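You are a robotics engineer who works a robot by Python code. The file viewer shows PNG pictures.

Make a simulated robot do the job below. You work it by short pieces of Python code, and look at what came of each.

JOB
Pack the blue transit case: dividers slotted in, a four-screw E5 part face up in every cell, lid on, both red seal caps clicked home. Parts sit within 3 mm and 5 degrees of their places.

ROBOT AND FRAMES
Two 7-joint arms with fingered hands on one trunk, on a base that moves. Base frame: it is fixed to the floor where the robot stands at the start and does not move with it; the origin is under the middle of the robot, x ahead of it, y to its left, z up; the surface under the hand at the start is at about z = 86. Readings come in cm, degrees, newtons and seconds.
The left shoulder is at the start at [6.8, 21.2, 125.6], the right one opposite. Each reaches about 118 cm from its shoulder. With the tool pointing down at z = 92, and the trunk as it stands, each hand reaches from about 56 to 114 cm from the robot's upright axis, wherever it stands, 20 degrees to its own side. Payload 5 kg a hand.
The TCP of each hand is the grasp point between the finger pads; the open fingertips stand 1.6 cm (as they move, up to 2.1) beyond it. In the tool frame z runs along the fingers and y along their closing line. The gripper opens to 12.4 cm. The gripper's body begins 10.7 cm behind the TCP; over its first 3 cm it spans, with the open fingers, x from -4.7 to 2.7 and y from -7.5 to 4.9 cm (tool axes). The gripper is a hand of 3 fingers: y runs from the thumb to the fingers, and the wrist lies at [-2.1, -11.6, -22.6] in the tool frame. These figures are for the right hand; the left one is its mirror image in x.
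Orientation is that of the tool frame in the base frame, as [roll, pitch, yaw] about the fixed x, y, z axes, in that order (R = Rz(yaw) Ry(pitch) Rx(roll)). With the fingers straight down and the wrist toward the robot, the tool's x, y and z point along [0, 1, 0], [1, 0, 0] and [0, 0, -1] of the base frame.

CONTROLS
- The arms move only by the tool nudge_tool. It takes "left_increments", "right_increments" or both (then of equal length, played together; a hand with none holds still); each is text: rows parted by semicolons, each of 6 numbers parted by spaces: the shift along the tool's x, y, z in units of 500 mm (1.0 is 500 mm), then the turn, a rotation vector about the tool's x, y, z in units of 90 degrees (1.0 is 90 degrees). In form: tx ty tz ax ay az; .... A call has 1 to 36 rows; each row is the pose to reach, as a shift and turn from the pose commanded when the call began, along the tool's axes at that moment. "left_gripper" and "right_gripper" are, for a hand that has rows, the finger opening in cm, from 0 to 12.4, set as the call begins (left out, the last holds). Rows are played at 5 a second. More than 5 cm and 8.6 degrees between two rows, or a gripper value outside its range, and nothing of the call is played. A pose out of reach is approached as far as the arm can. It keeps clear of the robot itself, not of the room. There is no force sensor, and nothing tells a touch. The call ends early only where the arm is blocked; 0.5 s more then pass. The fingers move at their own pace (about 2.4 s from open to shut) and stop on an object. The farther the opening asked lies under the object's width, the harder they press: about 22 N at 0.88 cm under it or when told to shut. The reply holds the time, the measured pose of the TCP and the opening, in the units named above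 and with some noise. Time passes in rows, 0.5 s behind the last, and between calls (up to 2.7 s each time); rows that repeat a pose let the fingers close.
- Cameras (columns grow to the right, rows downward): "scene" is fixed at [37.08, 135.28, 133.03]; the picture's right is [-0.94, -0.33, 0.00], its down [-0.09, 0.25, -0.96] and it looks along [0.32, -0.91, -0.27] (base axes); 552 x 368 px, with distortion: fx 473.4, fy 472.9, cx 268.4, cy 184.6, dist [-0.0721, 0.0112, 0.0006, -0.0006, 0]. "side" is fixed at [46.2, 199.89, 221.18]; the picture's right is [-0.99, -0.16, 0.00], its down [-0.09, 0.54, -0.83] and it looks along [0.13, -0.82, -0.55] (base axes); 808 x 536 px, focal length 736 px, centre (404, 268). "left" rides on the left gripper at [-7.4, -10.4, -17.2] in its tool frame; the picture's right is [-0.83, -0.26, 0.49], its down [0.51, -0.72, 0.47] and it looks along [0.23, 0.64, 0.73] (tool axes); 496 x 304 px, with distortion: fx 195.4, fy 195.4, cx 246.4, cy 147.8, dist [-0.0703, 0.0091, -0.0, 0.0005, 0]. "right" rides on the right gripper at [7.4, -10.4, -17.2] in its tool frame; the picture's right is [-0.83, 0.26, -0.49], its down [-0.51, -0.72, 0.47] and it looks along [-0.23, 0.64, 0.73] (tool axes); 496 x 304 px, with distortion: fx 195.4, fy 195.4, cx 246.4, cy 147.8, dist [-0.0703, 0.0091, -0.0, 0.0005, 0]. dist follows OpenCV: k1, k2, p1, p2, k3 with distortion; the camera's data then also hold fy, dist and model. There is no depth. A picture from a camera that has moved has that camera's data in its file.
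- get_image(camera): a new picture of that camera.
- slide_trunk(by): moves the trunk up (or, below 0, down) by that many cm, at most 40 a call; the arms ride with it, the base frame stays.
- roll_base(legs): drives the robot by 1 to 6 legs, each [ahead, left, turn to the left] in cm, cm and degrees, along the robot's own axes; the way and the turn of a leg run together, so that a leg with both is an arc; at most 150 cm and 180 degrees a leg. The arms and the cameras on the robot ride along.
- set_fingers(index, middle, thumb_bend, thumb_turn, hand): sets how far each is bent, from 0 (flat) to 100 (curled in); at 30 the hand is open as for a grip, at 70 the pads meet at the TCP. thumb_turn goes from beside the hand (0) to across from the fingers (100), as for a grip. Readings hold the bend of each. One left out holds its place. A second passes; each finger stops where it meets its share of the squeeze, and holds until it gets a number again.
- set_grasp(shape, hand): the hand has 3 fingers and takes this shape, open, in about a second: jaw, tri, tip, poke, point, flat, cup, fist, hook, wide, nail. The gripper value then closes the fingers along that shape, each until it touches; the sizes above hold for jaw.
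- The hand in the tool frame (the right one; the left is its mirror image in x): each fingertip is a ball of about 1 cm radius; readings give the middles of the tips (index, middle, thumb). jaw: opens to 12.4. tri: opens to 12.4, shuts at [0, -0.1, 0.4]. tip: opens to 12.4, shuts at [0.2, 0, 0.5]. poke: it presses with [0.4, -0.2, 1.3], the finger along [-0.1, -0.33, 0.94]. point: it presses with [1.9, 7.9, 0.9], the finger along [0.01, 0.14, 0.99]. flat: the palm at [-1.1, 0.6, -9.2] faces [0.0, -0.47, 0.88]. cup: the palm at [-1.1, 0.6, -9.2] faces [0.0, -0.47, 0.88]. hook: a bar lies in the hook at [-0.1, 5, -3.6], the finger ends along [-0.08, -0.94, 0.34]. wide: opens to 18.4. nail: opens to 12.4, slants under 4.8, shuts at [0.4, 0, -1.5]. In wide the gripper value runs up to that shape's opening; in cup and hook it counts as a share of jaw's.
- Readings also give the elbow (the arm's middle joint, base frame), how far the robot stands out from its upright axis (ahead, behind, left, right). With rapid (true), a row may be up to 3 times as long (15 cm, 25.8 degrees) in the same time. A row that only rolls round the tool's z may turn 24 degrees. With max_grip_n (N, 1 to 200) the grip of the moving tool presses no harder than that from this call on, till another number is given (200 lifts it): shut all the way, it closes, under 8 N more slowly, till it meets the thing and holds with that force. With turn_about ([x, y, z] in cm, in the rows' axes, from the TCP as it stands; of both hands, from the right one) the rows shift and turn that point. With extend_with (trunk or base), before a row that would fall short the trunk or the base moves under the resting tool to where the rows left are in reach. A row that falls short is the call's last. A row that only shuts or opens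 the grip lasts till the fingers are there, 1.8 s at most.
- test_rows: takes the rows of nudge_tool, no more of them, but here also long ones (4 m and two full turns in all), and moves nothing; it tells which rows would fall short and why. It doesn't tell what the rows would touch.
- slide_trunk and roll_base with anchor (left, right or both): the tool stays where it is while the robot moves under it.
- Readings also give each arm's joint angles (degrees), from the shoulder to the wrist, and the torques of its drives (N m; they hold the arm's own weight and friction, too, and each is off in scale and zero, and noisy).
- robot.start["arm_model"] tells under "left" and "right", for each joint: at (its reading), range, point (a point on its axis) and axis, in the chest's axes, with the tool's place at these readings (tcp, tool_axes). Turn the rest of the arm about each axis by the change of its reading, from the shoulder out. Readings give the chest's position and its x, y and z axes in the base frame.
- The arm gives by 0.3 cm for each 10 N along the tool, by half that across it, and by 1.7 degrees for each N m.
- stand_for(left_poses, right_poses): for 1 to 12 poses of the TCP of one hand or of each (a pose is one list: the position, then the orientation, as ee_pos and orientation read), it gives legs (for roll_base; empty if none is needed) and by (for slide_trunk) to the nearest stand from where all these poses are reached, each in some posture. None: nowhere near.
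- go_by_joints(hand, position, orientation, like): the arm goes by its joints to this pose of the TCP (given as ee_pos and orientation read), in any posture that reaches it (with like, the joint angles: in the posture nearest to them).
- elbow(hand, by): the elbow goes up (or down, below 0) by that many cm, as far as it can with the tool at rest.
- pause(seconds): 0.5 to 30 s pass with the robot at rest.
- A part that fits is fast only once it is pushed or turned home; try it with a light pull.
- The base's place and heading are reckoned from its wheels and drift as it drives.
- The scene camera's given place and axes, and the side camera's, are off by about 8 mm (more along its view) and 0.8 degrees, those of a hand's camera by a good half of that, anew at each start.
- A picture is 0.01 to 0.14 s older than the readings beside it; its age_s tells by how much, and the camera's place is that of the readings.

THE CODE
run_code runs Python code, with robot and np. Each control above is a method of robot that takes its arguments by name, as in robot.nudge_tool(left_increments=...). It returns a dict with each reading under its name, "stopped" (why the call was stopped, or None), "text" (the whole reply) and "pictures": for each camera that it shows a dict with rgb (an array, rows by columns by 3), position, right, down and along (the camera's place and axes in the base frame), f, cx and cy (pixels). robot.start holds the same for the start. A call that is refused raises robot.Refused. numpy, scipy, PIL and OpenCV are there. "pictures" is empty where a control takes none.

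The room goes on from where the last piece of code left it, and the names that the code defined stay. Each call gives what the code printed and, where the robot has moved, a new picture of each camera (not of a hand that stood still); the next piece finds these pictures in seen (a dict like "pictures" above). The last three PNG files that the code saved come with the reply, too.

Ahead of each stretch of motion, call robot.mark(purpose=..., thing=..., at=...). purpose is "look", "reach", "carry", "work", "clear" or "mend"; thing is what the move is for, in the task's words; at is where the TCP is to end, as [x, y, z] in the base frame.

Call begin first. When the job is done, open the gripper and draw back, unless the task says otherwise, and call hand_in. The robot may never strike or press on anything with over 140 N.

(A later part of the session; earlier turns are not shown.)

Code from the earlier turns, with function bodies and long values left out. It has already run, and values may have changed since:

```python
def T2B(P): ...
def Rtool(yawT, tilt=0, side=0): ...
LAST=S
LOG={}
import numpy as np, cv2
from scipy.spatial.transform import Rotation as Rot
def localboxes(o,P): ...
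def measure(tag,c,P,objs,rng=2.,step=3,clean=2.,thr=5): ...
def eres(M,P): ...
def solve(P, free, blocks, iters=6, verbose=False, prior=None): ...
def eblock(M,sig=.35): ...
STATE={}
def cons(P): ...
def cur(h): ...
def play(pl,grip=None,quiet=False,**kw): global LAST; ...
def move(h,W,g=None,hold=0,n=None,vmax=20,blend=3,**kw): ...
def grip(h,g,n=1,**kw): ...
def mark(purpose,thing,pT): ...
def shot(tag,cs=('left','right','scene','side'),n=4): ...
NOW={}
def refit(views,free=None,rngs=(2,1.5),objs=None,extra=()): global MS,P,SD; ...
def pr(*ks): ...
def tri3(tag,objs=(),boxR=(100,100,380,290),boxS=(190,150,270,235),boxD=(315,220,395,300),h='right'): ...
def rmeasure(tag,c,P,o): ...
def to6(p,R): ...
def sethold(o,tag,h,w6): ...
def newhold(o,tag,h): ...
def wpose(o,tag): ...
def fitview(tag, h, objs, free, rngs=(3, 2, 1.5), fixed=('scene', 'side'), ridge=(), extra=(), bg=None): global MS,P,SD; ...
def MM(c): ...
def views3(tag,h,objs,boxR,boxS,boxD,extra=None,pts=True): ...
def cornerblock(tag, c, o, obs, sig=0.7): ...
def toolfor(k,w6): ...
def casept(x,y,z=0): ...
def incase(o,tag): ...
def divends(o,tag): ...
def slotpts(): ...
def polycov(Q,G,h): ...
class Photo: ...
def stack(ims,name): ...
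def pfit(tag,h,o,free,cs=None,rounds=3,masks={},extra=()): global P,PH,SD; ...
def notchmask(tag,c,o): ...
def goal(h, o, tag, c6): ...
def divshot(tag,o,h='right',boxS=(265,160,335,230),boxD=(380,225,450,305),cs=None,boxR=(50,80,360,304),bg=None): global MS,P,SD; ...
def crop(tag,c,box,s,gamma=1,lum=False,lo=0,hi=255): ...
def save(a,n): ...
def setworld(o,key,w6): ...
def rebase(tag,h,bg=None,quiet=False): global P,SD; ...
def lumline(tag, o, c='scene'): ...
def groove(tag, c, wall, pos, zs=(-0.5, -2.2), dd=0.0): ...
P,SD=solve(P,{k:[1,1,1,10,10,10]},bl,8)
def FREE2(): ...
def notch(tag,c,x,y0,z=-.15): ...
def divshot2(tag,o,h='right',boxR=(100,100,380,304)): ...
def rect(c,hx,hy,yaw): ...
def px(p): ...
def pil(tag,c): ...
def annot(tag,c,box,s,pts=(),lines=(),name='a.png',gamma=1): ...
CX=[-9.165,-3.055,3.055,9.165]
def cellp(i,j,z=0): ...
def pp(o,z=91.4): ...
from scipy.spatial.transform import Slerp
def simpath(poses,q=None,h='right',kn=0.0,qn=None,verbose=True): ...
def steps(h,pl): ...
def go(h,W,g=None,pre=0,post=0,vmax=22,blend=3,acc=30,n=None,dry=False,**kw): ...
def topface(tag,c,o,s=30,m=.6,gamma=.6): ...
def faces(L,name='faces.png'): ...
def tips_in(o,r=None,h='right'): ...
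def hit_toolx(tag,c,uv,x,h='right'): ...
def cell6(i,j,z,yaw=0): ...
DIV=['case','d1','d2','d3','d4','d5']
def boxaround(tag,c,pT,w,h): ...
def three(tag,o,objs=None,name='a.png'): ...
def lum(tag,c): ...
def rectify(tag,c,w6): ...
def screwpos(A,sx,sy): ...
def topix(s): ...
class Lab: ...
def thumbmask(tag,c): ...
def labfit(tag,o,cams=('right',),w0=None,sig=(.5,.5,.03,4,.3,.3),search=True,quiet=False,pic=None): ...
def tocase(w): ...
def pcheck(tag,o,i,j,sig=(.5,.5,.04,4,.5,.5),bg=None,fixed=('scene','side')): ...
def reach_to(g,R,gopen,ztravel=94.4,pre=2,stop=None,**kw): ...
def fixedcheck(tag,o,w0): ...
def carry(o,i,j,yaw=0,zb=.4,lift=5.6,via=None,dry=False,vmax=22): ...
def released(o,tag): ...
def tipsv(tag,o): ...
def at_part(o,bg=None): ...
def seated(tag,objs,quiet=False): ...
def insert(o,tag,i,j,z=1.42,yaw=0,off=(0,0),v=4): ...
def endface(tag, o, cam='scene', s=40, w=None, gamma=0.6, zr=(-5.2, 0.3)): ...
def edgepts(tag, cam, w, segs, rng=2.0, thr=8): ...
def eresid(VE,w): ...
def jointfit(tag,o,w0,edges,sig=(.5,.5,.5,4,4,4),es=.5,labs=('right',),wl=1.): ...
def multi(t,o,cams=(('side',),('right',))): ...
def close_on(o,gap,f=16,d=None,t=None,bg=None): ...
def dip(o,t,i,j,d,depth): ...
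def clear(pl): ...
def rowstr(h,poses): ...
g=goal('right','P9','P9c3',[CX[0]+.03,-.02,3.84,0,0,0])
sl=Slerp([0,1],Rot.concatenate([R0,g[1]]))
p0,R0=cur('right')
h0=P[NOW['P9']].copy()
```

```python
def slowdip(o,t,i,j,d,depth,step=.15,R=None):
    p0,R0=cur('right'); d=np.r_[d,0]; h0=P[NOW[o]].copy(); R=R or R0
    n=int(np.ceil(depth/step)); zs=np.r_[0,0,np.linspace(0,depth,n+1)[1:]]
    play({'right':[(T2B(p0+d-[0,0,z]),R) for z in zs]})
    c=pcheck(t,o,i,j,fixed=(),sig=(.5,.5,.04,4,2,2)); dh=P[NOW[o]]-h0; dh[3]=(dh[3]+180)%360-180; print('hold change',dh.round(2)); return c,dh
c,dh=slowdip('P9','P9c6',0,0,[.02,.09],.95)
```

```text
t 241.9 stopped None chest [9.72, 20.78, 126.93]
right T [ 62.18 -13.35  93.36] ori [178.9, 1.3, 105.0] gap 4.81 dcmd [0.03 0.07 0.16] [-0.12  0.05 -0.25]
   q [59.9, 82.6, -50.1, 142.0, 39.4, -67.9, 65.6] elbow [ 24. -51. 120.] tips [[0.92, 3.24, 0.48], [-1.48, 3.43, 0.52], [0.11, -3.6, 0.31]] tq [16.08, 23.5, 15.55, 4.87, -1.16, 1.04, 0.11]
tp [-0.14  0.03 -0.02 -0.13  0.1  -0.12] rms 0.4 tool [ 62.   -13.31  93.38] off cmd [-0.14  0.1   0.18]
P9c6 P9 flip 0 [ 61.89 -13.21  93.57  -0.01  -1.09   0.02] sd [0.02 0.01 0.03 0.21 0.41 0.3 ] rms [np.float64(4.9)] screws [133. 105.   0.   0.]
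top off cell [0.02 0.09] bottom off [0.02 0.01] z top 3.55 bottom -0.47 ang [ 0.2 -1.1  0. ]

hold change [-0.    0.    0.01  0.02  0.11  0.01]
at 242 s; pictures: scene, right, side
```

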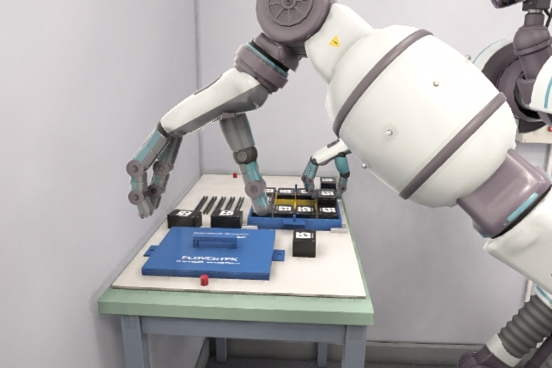

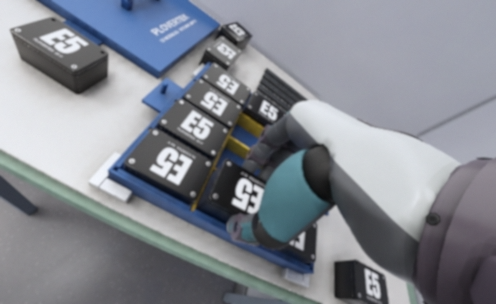

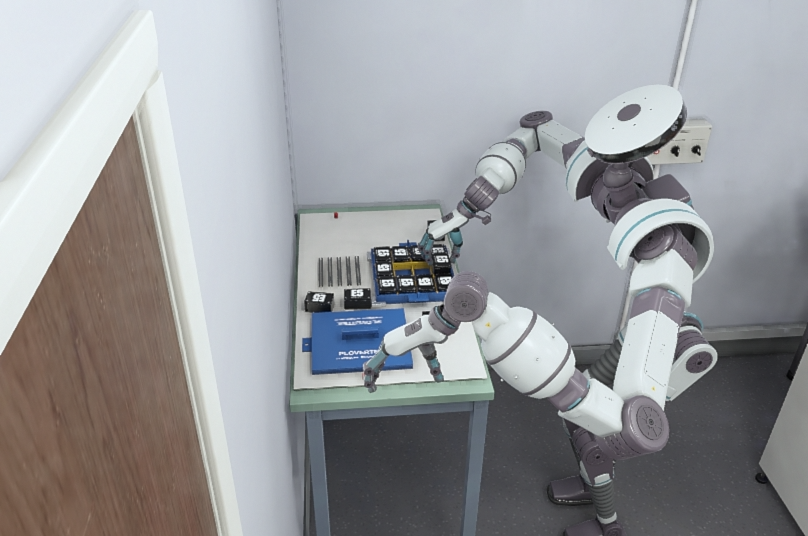

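```python
p0,R0=cur('right'); h0=P[NOW['P9']].copy()
mark('carry','E5 part',p0-[0,0,1.8])
play({'right':[(T2B(p0+np.array([.02,-.02,-1.8])*s),R0) for s in np.linspace(0,1,7)[1:]]})
c=pcheck('P9in','P9',0,0,fixed=(),sig=(.5,.5,.04,4,2,2)); print((P[NOW['P9']]-h0).round(2))
```

```text
t 243.4 stopped None chest [9.72, 20.78, 126.93]
right T [ 62.19 -13.43  91.54] ori [179.0, 1.1, 105.2] gap 4.81 dcmd [0.02 0.   0.14] [ 0.08  0.15 -0.05]
   q [58.3, 81.9, -51.1, 141.1, 36.6, -66.9, 66.3] elbow [ 24. -50. 119.] tips [[0.92, 3.24, 0.48], [-1.48, 3.43, 0.52], [0.11, -3.6, 0.31]] tq [16.65, 25.07, 15.18, 5.15, -1.07, 1.0, -0.02]
tp [-0.08  0.05 -0.05 -0.23  0.07 -0.22] rms 0.42 tool [ 62.08 -13.31  91.48] off cmd [-0.09  0.13  0.07]
P9in P9 flip 0 [ 61.96 -13.2   91.67  -0.07  -1.03   0.09] sd [0.02 0.01 0.03 0.21 0.42 0.3 ] rms [np.float64(4.8)] screws [121. 106.   0.   0.]
top off cell [0.09 0.09] bottom off [0.08 0.02] z top 1.65 bottom -2.37 ang [ 0.1 -1.   0.1]

[-0.    0.    0.   -0.01  0.    0.06]
at 243 s; pictures: scene, right, side
```

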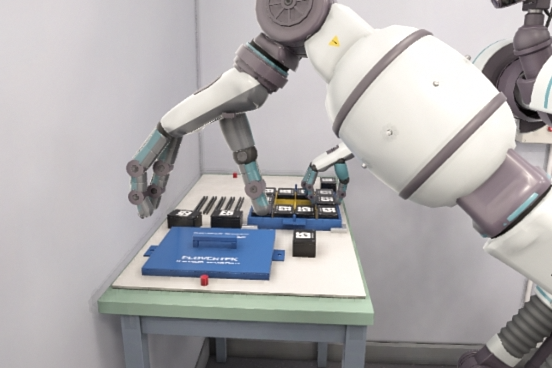

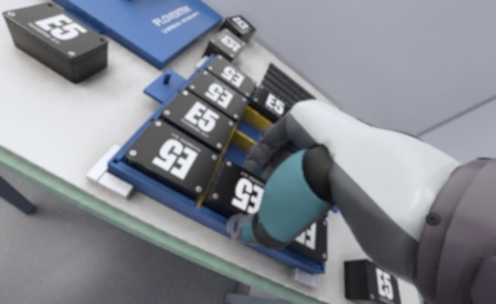

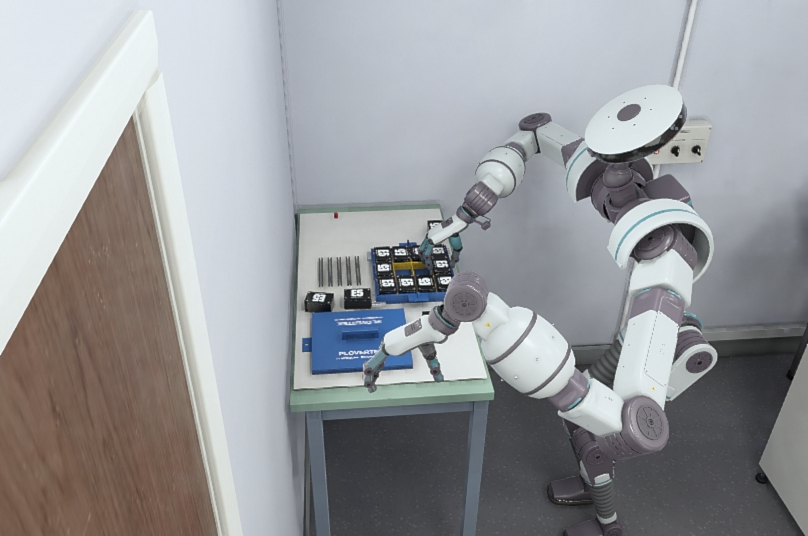

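```python
released('P9','P9in')
P['P4']=np.array([89.53,-.48,90.87,87.5,0,0])
g=np.r_[P['P4'][:2]+[.0,.03],90.85]
mark('reach','E5 part',g)
reach_to(g,Rtool(87.5,-1),6.1,pre=2,ztravel=94.8)
at_part('P4',DIV+['lid'])
seated('P4g2',['P9','P14','P6','P12','P1','P3']);
print([tocase(labfit('P4g2','P9',cams=(c,),sig=(.5,.05,.5,.01,.01,.01),search=False,quiet=True))[:3].round(2).tolist() for c in('scene','side')])
```

```text
rows 20 [2.7 7.8]
t 248.6 stopped None chest [9.75, 20.82, 126.81]
right T [89.59 -0.46 90.84] ori [179.0, -0.4, -167.8] gap 6.14 dcmd [ 0.06 -0.01 -0.01] [ 0.02  0.4  -0.  ]
   q [85.8, 39.6, -55.9, 77.5, 97.4, -77.6, -58.9] elbow [ 52. -32. 109.] tips [[0.87, 4.06, 0.46], [-1.52, 4.01, 0.48], [-0.04, -4.06, 0.34]] tq [41.0, 9.57, 17.75, 7.66, 1.0, 1.02, 0.05]
tp [ 0.03 -0.03  0.01  0.14 -0.17 -0.1 ] rms 0.32 tool [89.64 -0.48 90.88] off cmd [ 0.11 -0.03  0.03]
P4g2 P4 flip 0 [89.53 -0.48 90.87 87.5   0.    0.  ] sd [0.01 0.02 0.03 0.26 0.27 0.25] rms [np.float64(9.4)] screws [174.  69.   0.   0.]
[[4.08, 0.76, -0.36], [4.03, -1.63, -0.39], [-4.04, -0.14, -0.42]]
   P9 out of view
   P14 (3, 0) off [ 0.02 -0.15] yaw -0.4 px 4989 rms 6.3
   P6 (3, 1) off [-0.13 -0.17] yaw 0.0 px 5439 rms 7.6
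   P12 (2, 1) off [-0.01 -0.11] yaw 0.3 px 6427 rms 7.5
   P1 (1, 1) off [0.08 0.04] yaw -0.6 px 3293 rms 3.7
   P3 hidden
[[-9.04, 0.09, 1.29], [-8.99, 0.09, 1.29]]
at 249 s; pictures: scene, right, side
```

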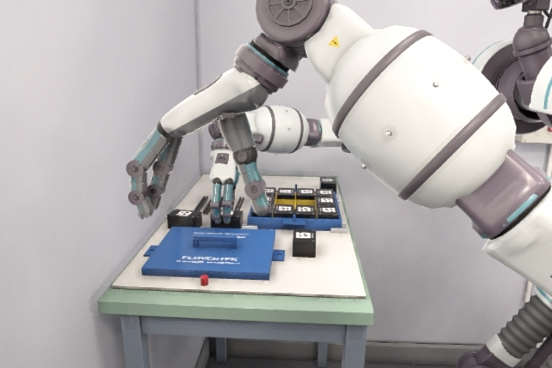

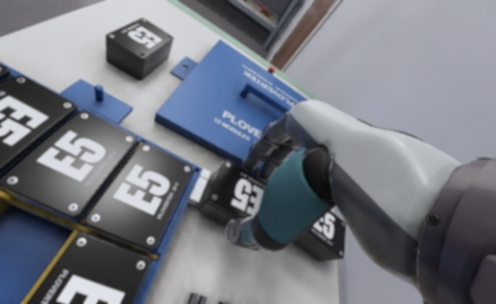

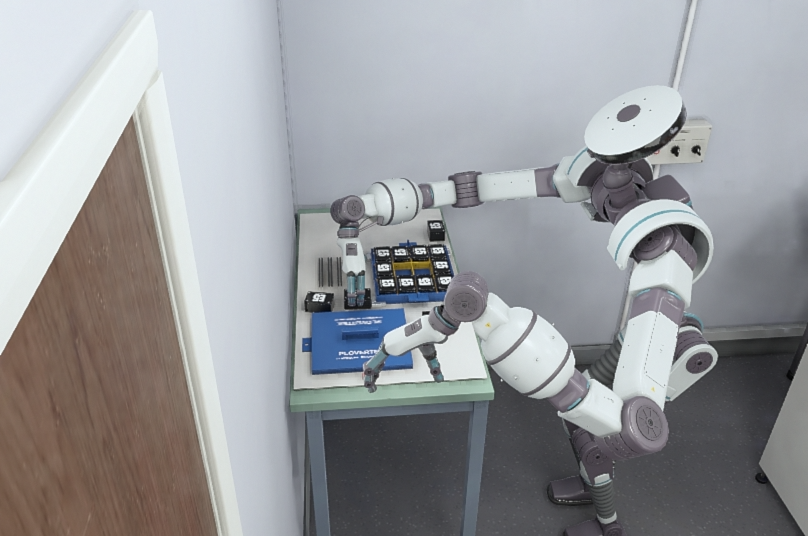

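```python
def close_on(o,gap,f=16,d=None,t=None,bg=None):
    p0,R0=cur('right'); mark('reach','E5 part',p0)
    if d is None: grip('right',gap,max_grip_n=f)
    else: play({'right':[(T2B(p0+np.array(d)),R0)]*4},{'right':gap},max_grip_n=f)
    t=t or o+'k'; assert t not in LOG; shot(t)
    if bg: rebase(t,'right',bg=bg)
    w0=np.array(P[o]); w0[2]=90.87; w0[4:]=0; w=labfit(t,o,w0=w0,sig=(.5,.5,.03,4,.5,.5),search=False); P[o]=w.copy(); sethold(o,t,'right',w)
    T=tipsv(t,o); print('tips',T.tolist(),'hold',P[NOW[o]].round(2)); return LAST['right_finger_gap'],T
w=labfit('P4g2','P4',sig=(.5,.5,.03,4,.3,.3),search=False); print(tipsv('P4g2','P4').tolist())
gap,T=close_on('P4',4.0,bg=DIV+['lid'])
assert 4.6<gap<5.4 and T[:,2].max()<-.28
BIAS=np.array([.08,-.05,.0])
carry('P4',1,0,yaw=0,lift=5.7,zb=.35)
c=pcheck('P4c','P4',1,0,sig=(.5,.5,.04,4,.7,.7))
seated('P4c',['P3','P1','P12','P9','P8']); three('P4c','P4')
```

```text
P4g2 P4 flip 0 [89.55 -0.57 90.88 87.57 -0.01 -0.15] sd [0.01 0.02 0.03 0.2  0.25 0.22] rms [np.float64(6.4)] screws [172.  76.   0.   0.]
[[4.08, 0.76, -0.36], [4.03, -1.63, -0.39], [-4.04, -0.14, -0.42]]
t 249.9 stopped None chest [9.73, 20.81, 126.81]
right T [89.58 -0.46 90.89] ori [178.8, -0.4, -167.8] gap 4.83 dcmd [ 0.05 -0.01  0.04] [ 0.22  0.39 -0.  ]
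   q [85.8, 39.7, -55.9, 77.6, 97.4, -77.6, -58.9] elbow [ 52. -31. 109.] tips [[0.71, 3.43, 0.45], [-1.49, 3.4, 0.44], [0.06, -3.65, 0.42]] tq [40.63, 8.99, 17.05, 7.57, 1.02, 0.9, -0.01]
tp [ 0.04 -0.05  0.01  0.07 -0.18 -0.11] rms 0.31 tool [89.64 -0.5  90.92] off cmd [ 0.11 -0.05  0.07]
P4k P4 flip 0 [89.6  -0.48 90.88 87.58 -0.04 -0.09] sd [0.01 0.02 0.03 0.23 0.35 0.28] rms [np.float64(6.4)] screws [163.  71.   0.   0.]
tips [[3.43, 0.66, -0.33], [3.39, -1.54, -0.33], [-3.65, 0.04, -0.45]] hold [ 0.01  0.04 -0.04  0.22 -0.21  1.19]
rows 19 [2.5 7.5]
t 254.2 stopped None chest [9.77, 20.73, 126.93]
right T [ 67.87 -13.22  94.48] ori [178.9, -0.4, 104.3] gap 4.82 dcmd [-0.19  0.18  0.05] [0.18 0.09 0.02]
   q [66.7, 77.3, -51.7, 135.0, 43.9, -69.0, 61.4] elbow [ 28. -50. 118.] tips [[0.82, 3.35, 0.57], [-1.49, 3.4, 0.44], [0.06, -3.65, 0.42]] tq [18.41, 20.49, 16.77, 3.85, -1.18, 1.22, -0.01]
tp [-0.01 -0.06  0.01 -0.14  0.08 -0.08] rms 0.41 tool [ 67.74 -13.28  94.46] off cmd [-0.32  0.12  0.03]
P4c P4 flip 0 [ 67.69 -13.24  94.45  -0.45  -0.37   0.1 ] sd [0.02 0.01 0.03 0.22 0.39 0.3 ] rms [np.float64(4.9)] screws [111.  95.   0.   0.]
top off cell [-0.29  0.08] bottom off [-0.3   0.05] z top 4.43 bottom 0.41 ang [-0.2 -0.4  0.1]
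   scene [ 0.01 -0.   -0.05]   side [ 0.07 -0.   -0.06]
   P3 (0, 1) off [0.01 0.03] yaw 0.6 px 4359 rms 4.2
   P1 (1, 1) off [0.11 0.09] yaw -0.6 px 2463 rms 4.1
   P12 (2, 1) off [ 0.01 -0.05] yaw 0.2 px 1463 rms 3.4
   P9 (0, 0) off [ 0.09 -0.04] yaw 0.3 px 2963 rms 4.9
   P8 (0, -1) off [0.02 0.  ] yaw 0.1 px 2254 rms 3.1
at 254 s; pictures: scene, right, side, a.png
```

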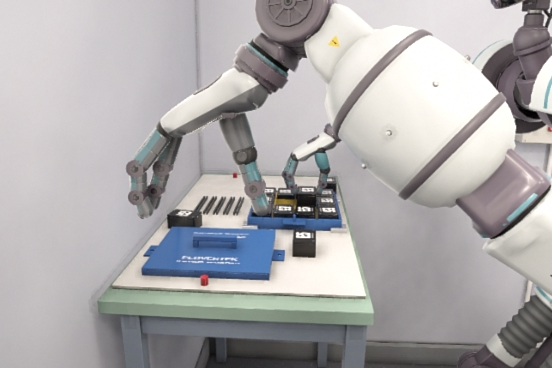

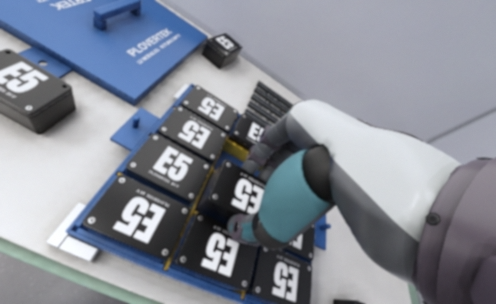

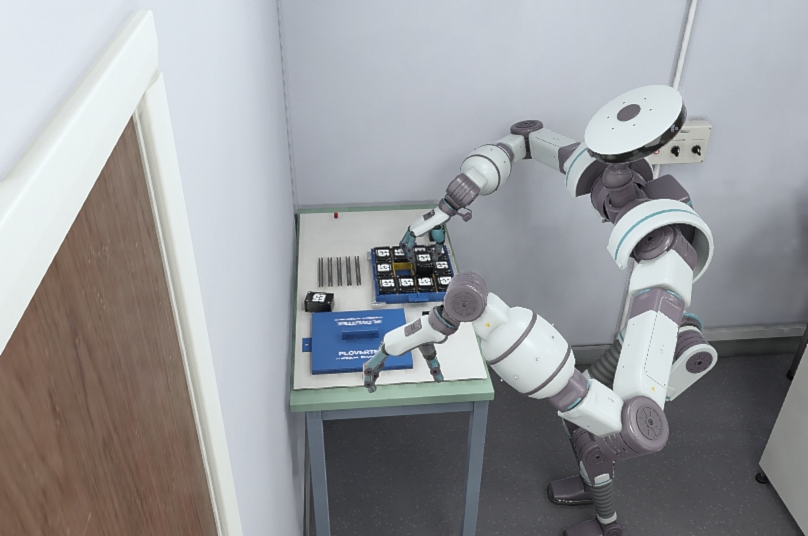

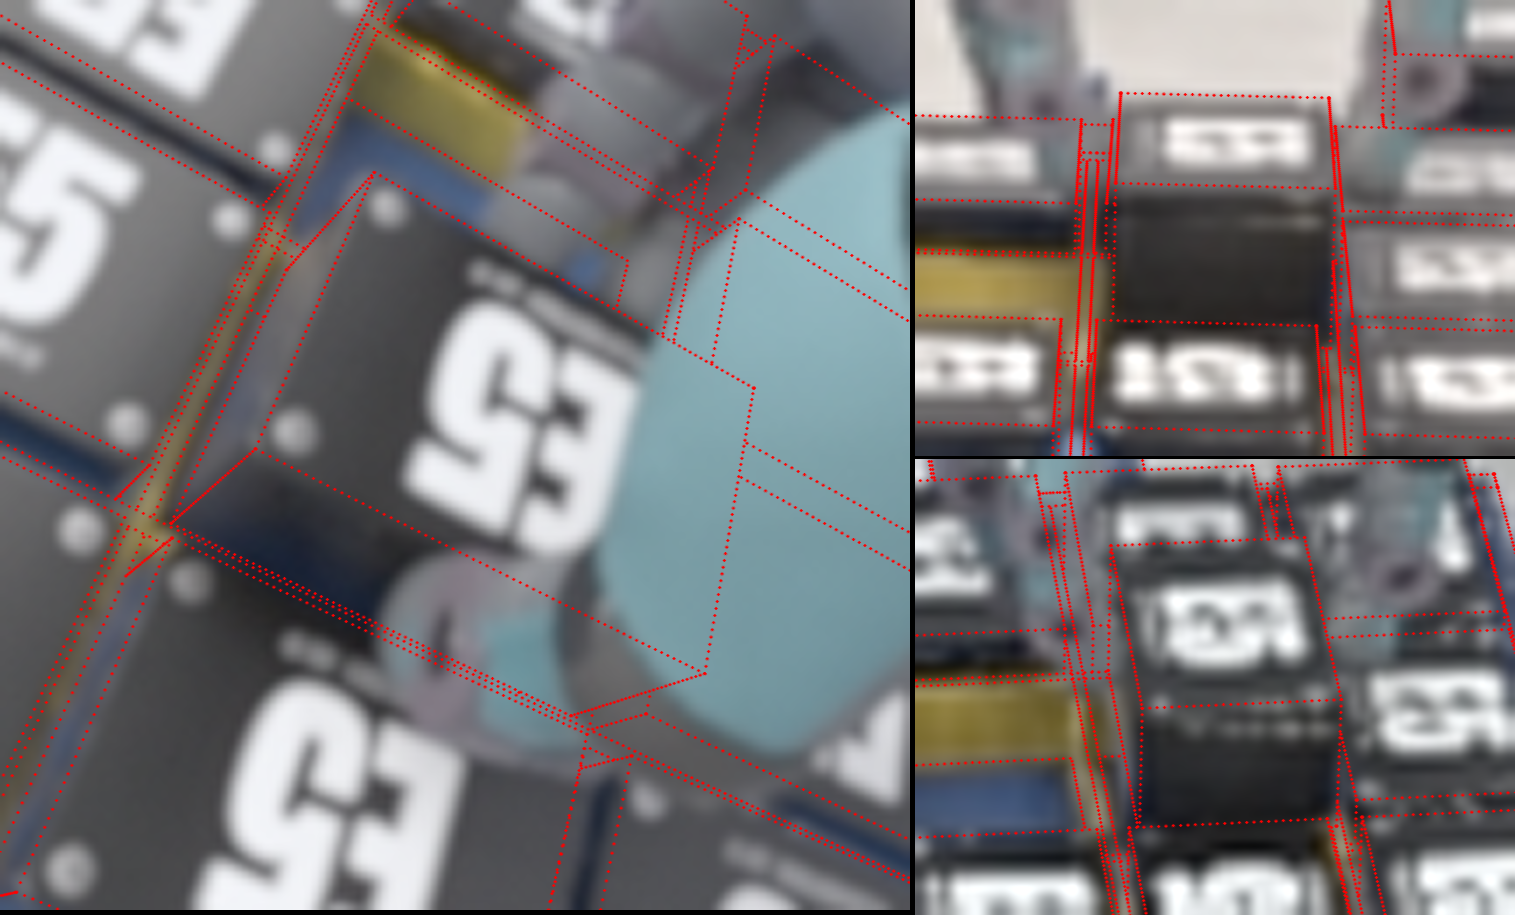

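```python
p0,R0=cur('right')
play({'right':[(T2B(p0+[.28,-.04,-.05]),R0),(T2B(p0+[.28,-.04,-.2]),R0)]})
c=pcheck('P4c2','P4',1,0,sig=(.5,.5,.04,4,.7,.7))
```

```text
t 255.1 stopped None chest [9.75, 20.72, 126.93]
right T [ 68.24 -13.48  94.4 ] ori [178.9, -0.4, 104.3] gap 4.82 dcmd [-0.09 -0.04  0.17] [0.18 0.09 0.02]
   q [66.8, 76.9, -51.7, 134.3, 44.0, -68.9, 60.9] elbow [ 27. -49. 117.] tips [[0.82, 3.35, 0.57], [-1.49, 3.4, 0.44], [0.06, -3.65, 0.42]] tq [18.54, 21.76, 16.71, 4.15, -1.12, 1.3, 0.13]
tp [-0.02  0.04  0.05 -0.17  0.19 -0.11] rms 0.41 tool [ 68.18 -13.39  94.4 ] off cmd [-0.15  0.05  0.17]
P4c2 P4 flip 0 [ 68.12 -13.34  94.41  -0.48  -0.47   0.34] sd [0.02 0.01 0.03 0.22 0.39 0.29] rms [np.float64(4.9)] screws [111.  97.   0.   0.]
top off cell [ 0.14 -0.02] bottom off [ 0.12 -0.05] z top 4.39 bottom 0.37 ang [-0.3 -0.5  0.3]
   scene [-0.01  0.01 -0.05]   side [ 0.05  0.   -0.07]
at 255 s; pictures: scene, right, side
```

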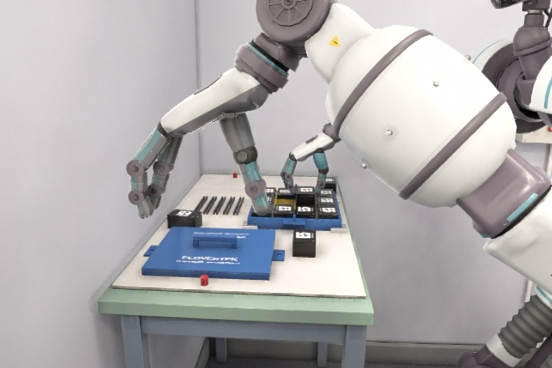

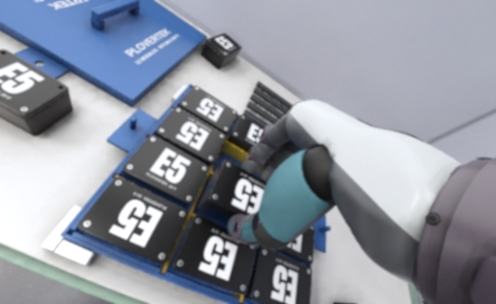

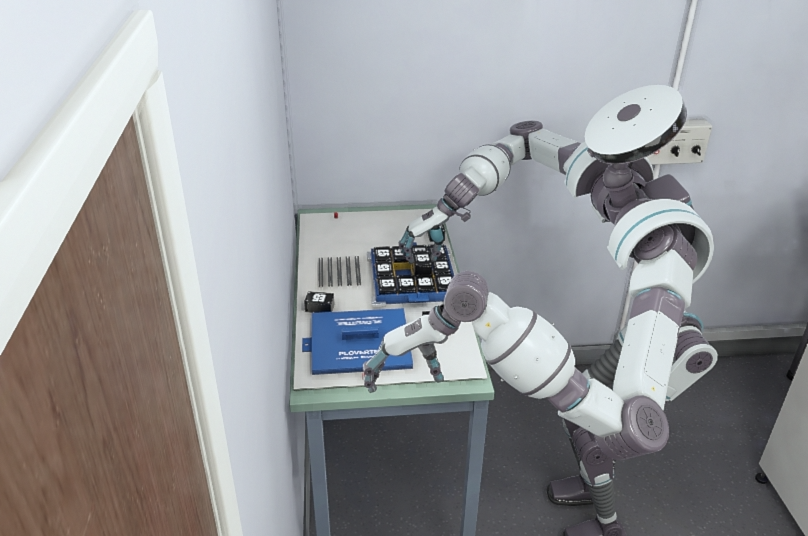

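```python
c,dh=slowdip('P4','P4c3',1,0,[-.07,.02],.95)
```

```text
t 257.6 stopped None chest [9.8, 20.79, 126.83]
right T [ 68.1  -13.48  93.28] ori [179.0, -0.3, 104.3] gap 4.82 dcmd [-0.17 -0.06 -0.  ] [0.08 0.19 0.02]
   q [67.8, 77.0, -54.1, 134.2, 42.8, -68.1, 61.8] elbow [ 28. -49. 117.] tips [[0.82, 3.35, 0.57], [-1.49, 3.4, 0.44], [0.06, -3.65, 0.42]] tq [17.18, 20.78, 18.87, 4.55, -1.08, 1.16, 0.07]
tp [ 0.    0.08  0.04 -0.05  0.07 -0.08] rms 0.47 tool [ 68.13 -13.36  93.36] off cmd [-0.13  0.07  0.08]
P4c3 P4 flip 0 [ 68.06 -13.29  93.39  -0.54  -0.45   0.34] sd [0.02 0.01 0.03 0.22 0.45 0.31] rms [np.float64(4.9)] screws [114.  98.   0.   0.]
top off cell [0.08 0.02] bottom off [ 0.05 -0.01] z top 3.37 bottom -0.65 ang [-0.3 -0.4  0.3]

hold change [-0.01  0.01  0.02 -0.03  0.01  0.11]
at 258 s; pictures: scene, right, side
```

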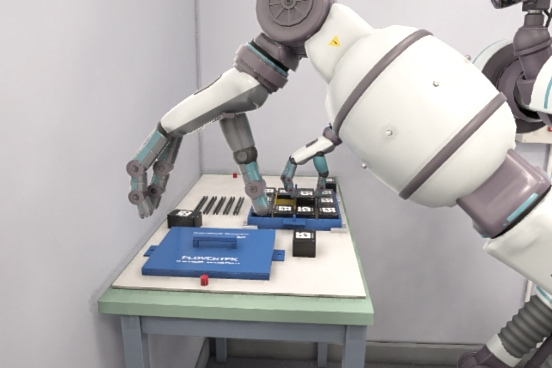

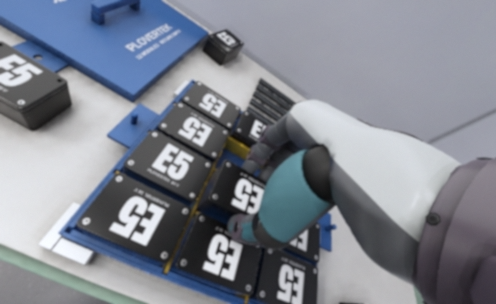

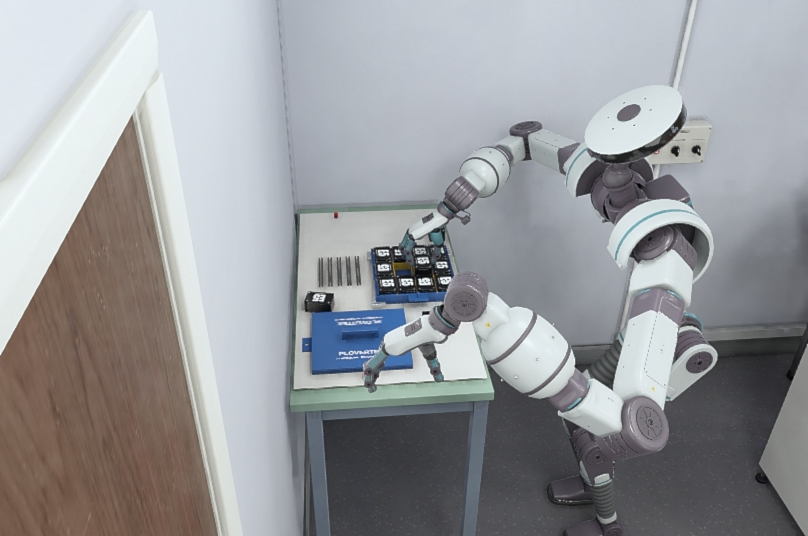

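```python
p0,R0=cur('right'); h0=P[NOW['P4']].copy()
play({'right':[(T2B(p0+np.array([-.02,0,-.56])*s),R0) for s in(.5,1)]})
c=pcheck('P4in','P4',1,0,fixed=(),sig=(.5,.5,.04,4,2,2)); dh=P[NOW['P4']]-h0; print(dh.round(2))
assert np.abs(dh[3:]).max()<1.5
released('P4','P4in')
P['P5']=np.array([101.07,.44,90.87,78,0,0])
g=np.r_[P['P5'][:2]+[0,.03],90.83]
mark('reach','E5 part',g)
reach_to(g,Rtool(78,-1),6.1,pre=3,ztravel=95.3)
t='P5g2'; shot(t); rebase(t,'right',bg=DIV+['lid']); P['P5']=labfit(t,'P5',sig=(.5,.5,.03,4,.3,.3),search=False); print(tipsv(t,'P5').tolist())
seated(t,['P4','P14','P6','P12']);
print([tocase(labfit(t,'P4',cams=(c,),sig=(.5,.05,.5,.01,.01,.01),search=False,quiet=True))[:3].round(2).tolist() for c in('scene','side')])
```

```text
t 258.2 stopped None chest [9.81, 20.8, 126.83]
right T [ 68.14 -13.42  92.89] ori [178.8, -0.4, 104.3] gap 4.82 dcmd [-0.1   0.    0.17] [ 0.18 -0.01  0.02]
   q [67.5, 77.0, -54.3, 134.0, 42.3, -67.7, 61.9] elbow [ 28. -49. 117.] tips [[0.82, 3.35, 0.57], [-1.49, 3.4, 0.44], [0.06, -3.65, 0.42]] tq [19.74, 21.61, 15.96, 4.52, -0.93, 1.1, -0.11]
tp [-0.06  0.06  0.02 -0.11  0.11 -0.07] rms 0.43 tool [ 68.15 -13.35  92.92] off cmd [-0.09  0.07  0.19]
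P4in P4 flip 0 [ 68.07 -13.28  92.96  -0.54  -0.43   0.35] sd [0.02 0.01 0.03 0.22 0.44 0.31] rms [np.float64(5.0)] screws [117. 102.   0.   0.]
top off cell [0.09 0.04] bottom off [0.06 0.01] z top 2.94 bottom -1.08 ang [-0.3 -0.4  0.3]

[-0.01  0.01  0.02 -0.02 -0.01  0.08]
rows 20 [3.5 7.7]
t 263.5 stopped None chest [9.73, 20.73, 126.98]
right T [101.02   0.53  90.94] ori [179.1, 0.1, -177.4] gap 6.11 dcmd [-0.05  0.06  0.11] [-0.12 -0.08 -0.1 ]
   q [92.6, 27.9, -56.2, 53.8, 93.3, -75.9, -61.8] elbow [ 58. -23. 111.] tips [[0.78, 3.98, 0.5], [-1.52, 3.96, 0.5], [0.04, -4.18, 0.46]] tq [46.94, 5.59, 14.1, 8.3, 0.89, 0.91, 0.03]
tp [ 0.07 -0.03  0.01  0.   -0.05  0.07] rms 0.27 tool [101.13   0.45  90.97] off cmd [ 0.06 -0.02  0.14]
P5g2 P5 flip 1 [101.13   0.42  90.88  77.87   0.06  -0.1 ] sd [0.01 0.01 0.03 0.21 0.26 0.22] rms [np.float64(5.2)] screws [  0.   0. 108.  77.]
[[4.01, 0.8, -0.36], [3.99, -1.5, -0.36], [-4.15, 0.04, -0.43]]
   P4 hidden
   P14 out of view
   P6 (3, 1) off [-0.14 -0.14] yaw -0.9 px 1631 rms 4.7
   P12 out of view
[[-3.0, 0.03, 1.21], [-2.91, 0.03, 1.26]]
at 263 s; pictures: scene, right, side
```

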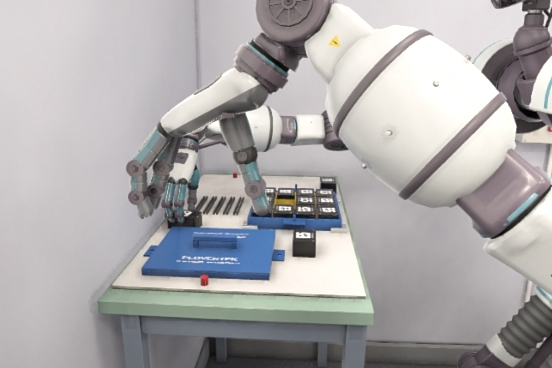

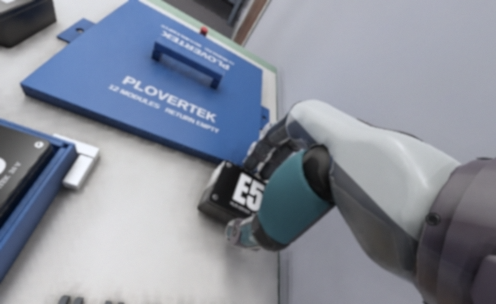

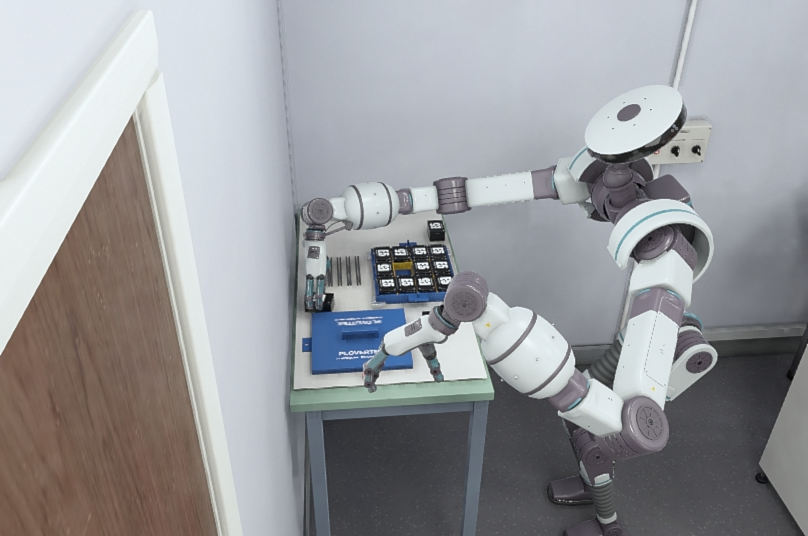

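```python
gap,T=close_on('P5',4.0,bg=DIV+['lid'])
assert 4.6<gap<5.4 and T[:,2].max()<-.28
BIAS=np.array([.13,-.06,.0])
carry('P5',2,0,yaw=0,lift=5.7,zb=.35)
c=pcheck('P5c','P5',2,0,sig=(.5,.5,.04,4,.7,.7))
seated('P5c',['P3','P1','P12','P6','P4','P11','P9']);
```

```text
t 264.8 stopped None chest [9.74, 20.75, 126.98]
right T [101.04   0.55  90.91] ori [179.2, 0.1, -177.4] gap 4.75 dcmd [-0.03  0.08  0.08] [-0.22 -0.06 -0.1 ]
   q [92.6, 27.9, -56.2, 53.8, 93.3, -75.9, -61.8] elbow [ 58. -23. 111.] tips [[0.86, 3.34, 0.49], [-1.65, 3.43, 0.47], [0.02, -3.62, 0.41]] tq [47.02, 5.97, 14.53, 8.67, 1.14, 0.91, 0.13]
tp [ 0.08 -0.03  0.    0.05 -0.06  0.06] rms 0.26 tool [101.14   0.46  90.94] off cmd [ 0.07 -0.01  0.11]
P5k P5 flip 1 [101.15   0.44  90.88  78.18   0.14  -0.09] sd [0.01 0.01 0.03 0.21 0.35 0.27] rms [np.float64(5.3)] screws [  0.   0. 107.  75.]
tips [[3.37, 0.86, -0.4], [3.45, -1.65, -0.36], [-3.59, 0.04, -0.4]] hold [-0.02 -0.01 -0.05  0.16  0.3   0.75]
rows 17 [3.  7.8]
t 268.4 stopped None chest [9.84, 20.81, 126.89]
right T [ 74.33 -13.31  94.38] ori [179.5, 0.1, 104.4] gap 4.71 dcmd [ 0.08  0.08 -0.06] [0.19 0.25 0.06]
   q [73.8, 70.8, -55.3, 126.3, 46.2, -70.8, 56.1] elbow [ 32. -48. 115.] tips [[0.86, 3.34, 0.49], [-1.65, 3.43, 0.47], [0.02, -3.62, 0.41]] tq [23.7, 19.16, 17.98, 4.35, -1.03, 1.28, -0.01]
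tp [-0.03  0.11  0.02 -0.22  0.03  0.02] rms 0.23 tool [ 74.23 -13.21  94.46] off cmd [-0.01  0.17  0.01]
P5c P5 flip 1 [ 74.17 -13.21  94.42  -0.47  -0.02   0.13] sd [0.02 0.01 0.03 0.21 0.39 0.29] rms [np.float64(4.9)] screws [  0.   0. 106.  90.]
top off cell [0.08 0.13] bottom off [0.07 0.13] z top 4.4 bottom 0.38 ang [-0.3 -0.   0.1]
   scene [-0.08 -0.    0.06]   side [-0.02 -0.    0.  ]
   P3 (0, 1) off [0.07 0.03] yaw 0.6 px 5460 rms 8.2
   P1 (1, 1) off [0.17 0.09] yaw -0.5 px 4451 rms 4.6
   P12 (2, 1) off [ 0.07 -0.04] yaw 0.3 px 2550 rms 4.3
   P6 (3, 1) off [-0.06 -0.08] yaw 0.1 px 1530 rms 3.3
   P4 (1, 0) off [ 0.17 -0.07] yaw 0.1 px 3112 rms 4.6
   P11 (1, -1) off [-0.02 -0.1 ] yaw -0.5 px 2173 rms 2.8
   P9 (0, 0) off [ 0.16 -0.02] yaw 0.2 px 1012 rms 3.5
at 268 s; pictures: scene, right, side
```

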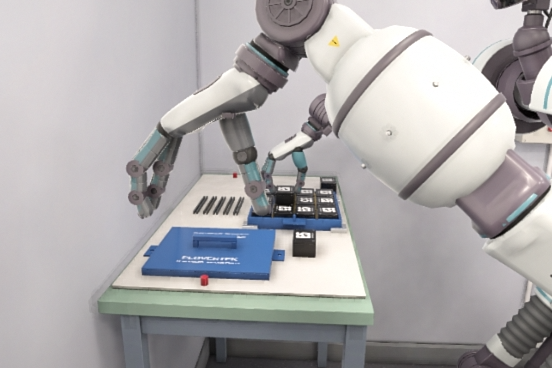

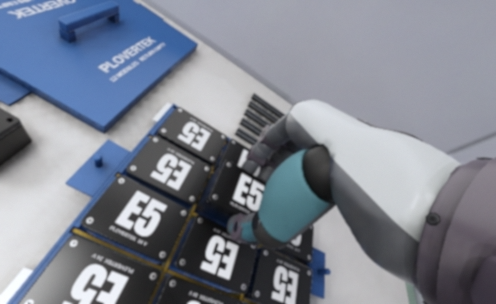

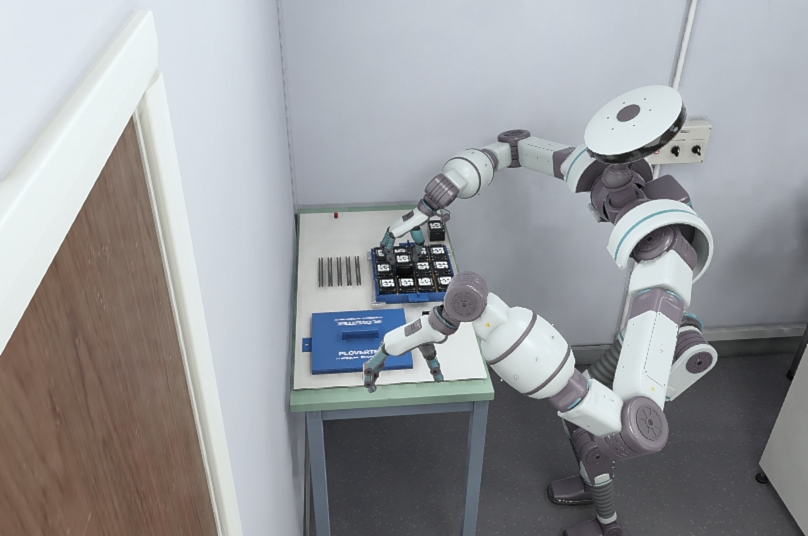

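```python
c,dh=slowdip('P5','P5c2',2,0,[.01,-.09],1.0)
```

```text
t 270.5 stopped None chest [9.81, 20.8, 126.89]
right T [ 74.24 -13.57  93.61] ori [179.4, 0.1, 104.4] gap 4.71 dcmd [-0.02 -0.1   0.17] [0.19 0.15 0.07]
   q [72.9, 71.0, -55.5, 126.0, 45.3, -69.7, 56.1] elbow [ 32. -48. 115.] tips [[0.86, 3.34, 0.49], [-1.65, 3.43, 0.47], [0.02, -3.62, 0.41]] tq [22.7, 18.97, 18.75, 4.29, -1.05, 1.22, 0.14]
tp [-0.01  0.07 -0.07 -0.2   0.04  0.04] rms 0.36 tool [ 74.17 -13.52  93.56] off cmd [-0.08 -0.05  0.12]
P5c2 P5 flip 1 [ 74.11 -13.51  93.54  -0.45   0.08   0.  ] sd [0.02 0.01 0.03 0.23 0.46 0.31] rms [np.float64(4.8)] screws [  0.   0. 104.  88.]
top off cell [ 0.02 -0.18] bottom off [ 0.02 -0.17] z top 3.52 bottom -0.5 ang [-0.2  0.1  0. ]

hold change [-0.01  0.    0.01  0.01  0.08  0.  ]
at 271 s; pictures: scene, right, side
```

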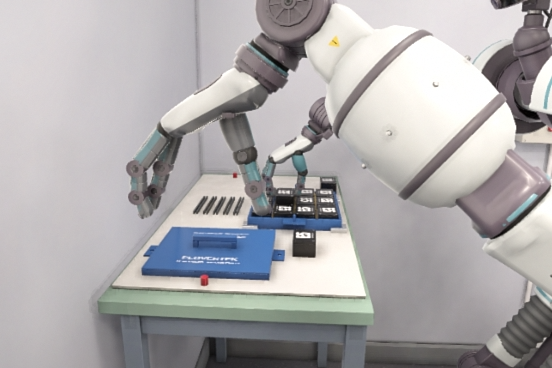

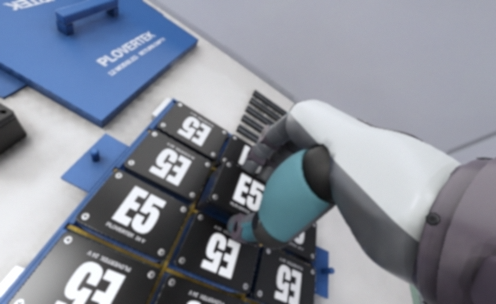

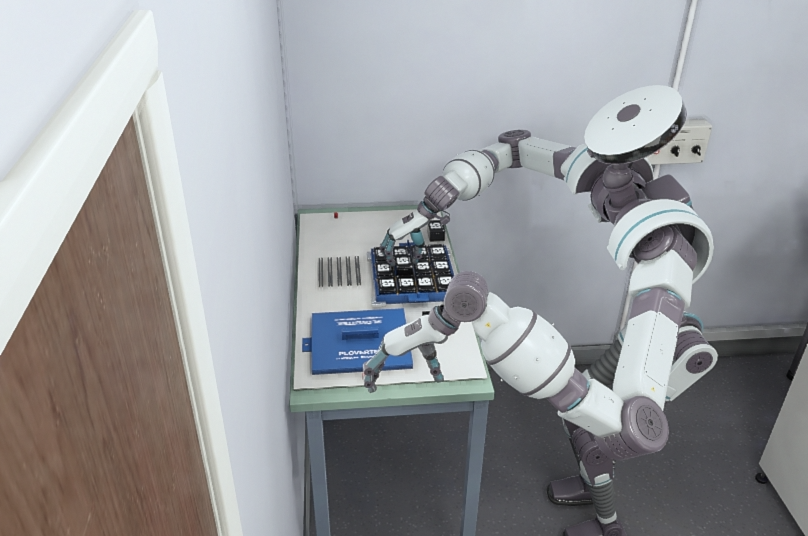

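```python
p0,R0=cur('right'); h0=P[NOW['P5']].copy()
play({'right':[(T2B(p0+[.02,.09,-z]),R0) for z in(.05,.35,.7)]})
c=pcheck('P5in','P5',2,0,fixed=(),sig=(.5,.5,.04,4,2,2)); dh=P[NOW['P5']]-h0; print(dh.round(2))
a=annot('P5k','right',(0,0,300,180),6,name='a.png',gamma=.7)
a=annot('P12in','right',(0,0,250,170),6,name='b.png',gamma=.7)
print(P['liddim'],P['casedim'],P['lid']); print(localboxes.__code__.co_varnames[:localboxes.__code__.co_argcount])
```

```text
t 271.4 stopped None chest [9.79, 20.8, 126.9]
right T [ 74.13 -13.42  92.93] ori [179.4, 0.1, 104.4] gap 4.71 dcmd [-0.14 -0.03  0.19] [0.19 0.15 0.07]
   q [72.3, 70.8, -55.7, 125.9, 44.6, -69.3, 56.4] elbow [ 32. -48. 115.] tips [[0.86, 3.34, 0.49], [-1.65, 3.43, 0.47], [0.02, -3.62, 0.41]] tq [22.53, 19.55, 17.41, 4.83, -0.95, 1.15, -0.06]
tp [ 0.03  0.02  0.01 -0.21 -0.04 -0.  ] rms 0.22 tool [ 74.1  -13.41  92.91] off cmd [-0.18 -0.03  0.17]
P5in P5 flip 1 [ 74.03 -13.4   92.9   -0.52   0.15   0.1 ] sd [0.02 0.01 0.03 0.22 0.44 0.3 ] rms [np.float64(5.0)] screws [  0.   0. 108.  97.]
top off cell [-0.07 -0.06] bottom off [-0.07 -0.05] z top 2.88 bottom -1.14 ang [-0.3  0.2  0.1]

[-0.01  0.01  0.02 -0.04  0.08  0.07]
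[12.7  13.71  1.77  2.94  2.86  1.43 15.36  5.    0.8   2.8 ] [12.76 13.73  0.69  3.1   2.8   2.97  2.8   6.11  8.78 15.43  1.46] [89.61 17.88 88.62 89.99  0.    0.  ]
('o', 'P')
at 271 s; pictures: scene, right, side, a.png, b.png
```

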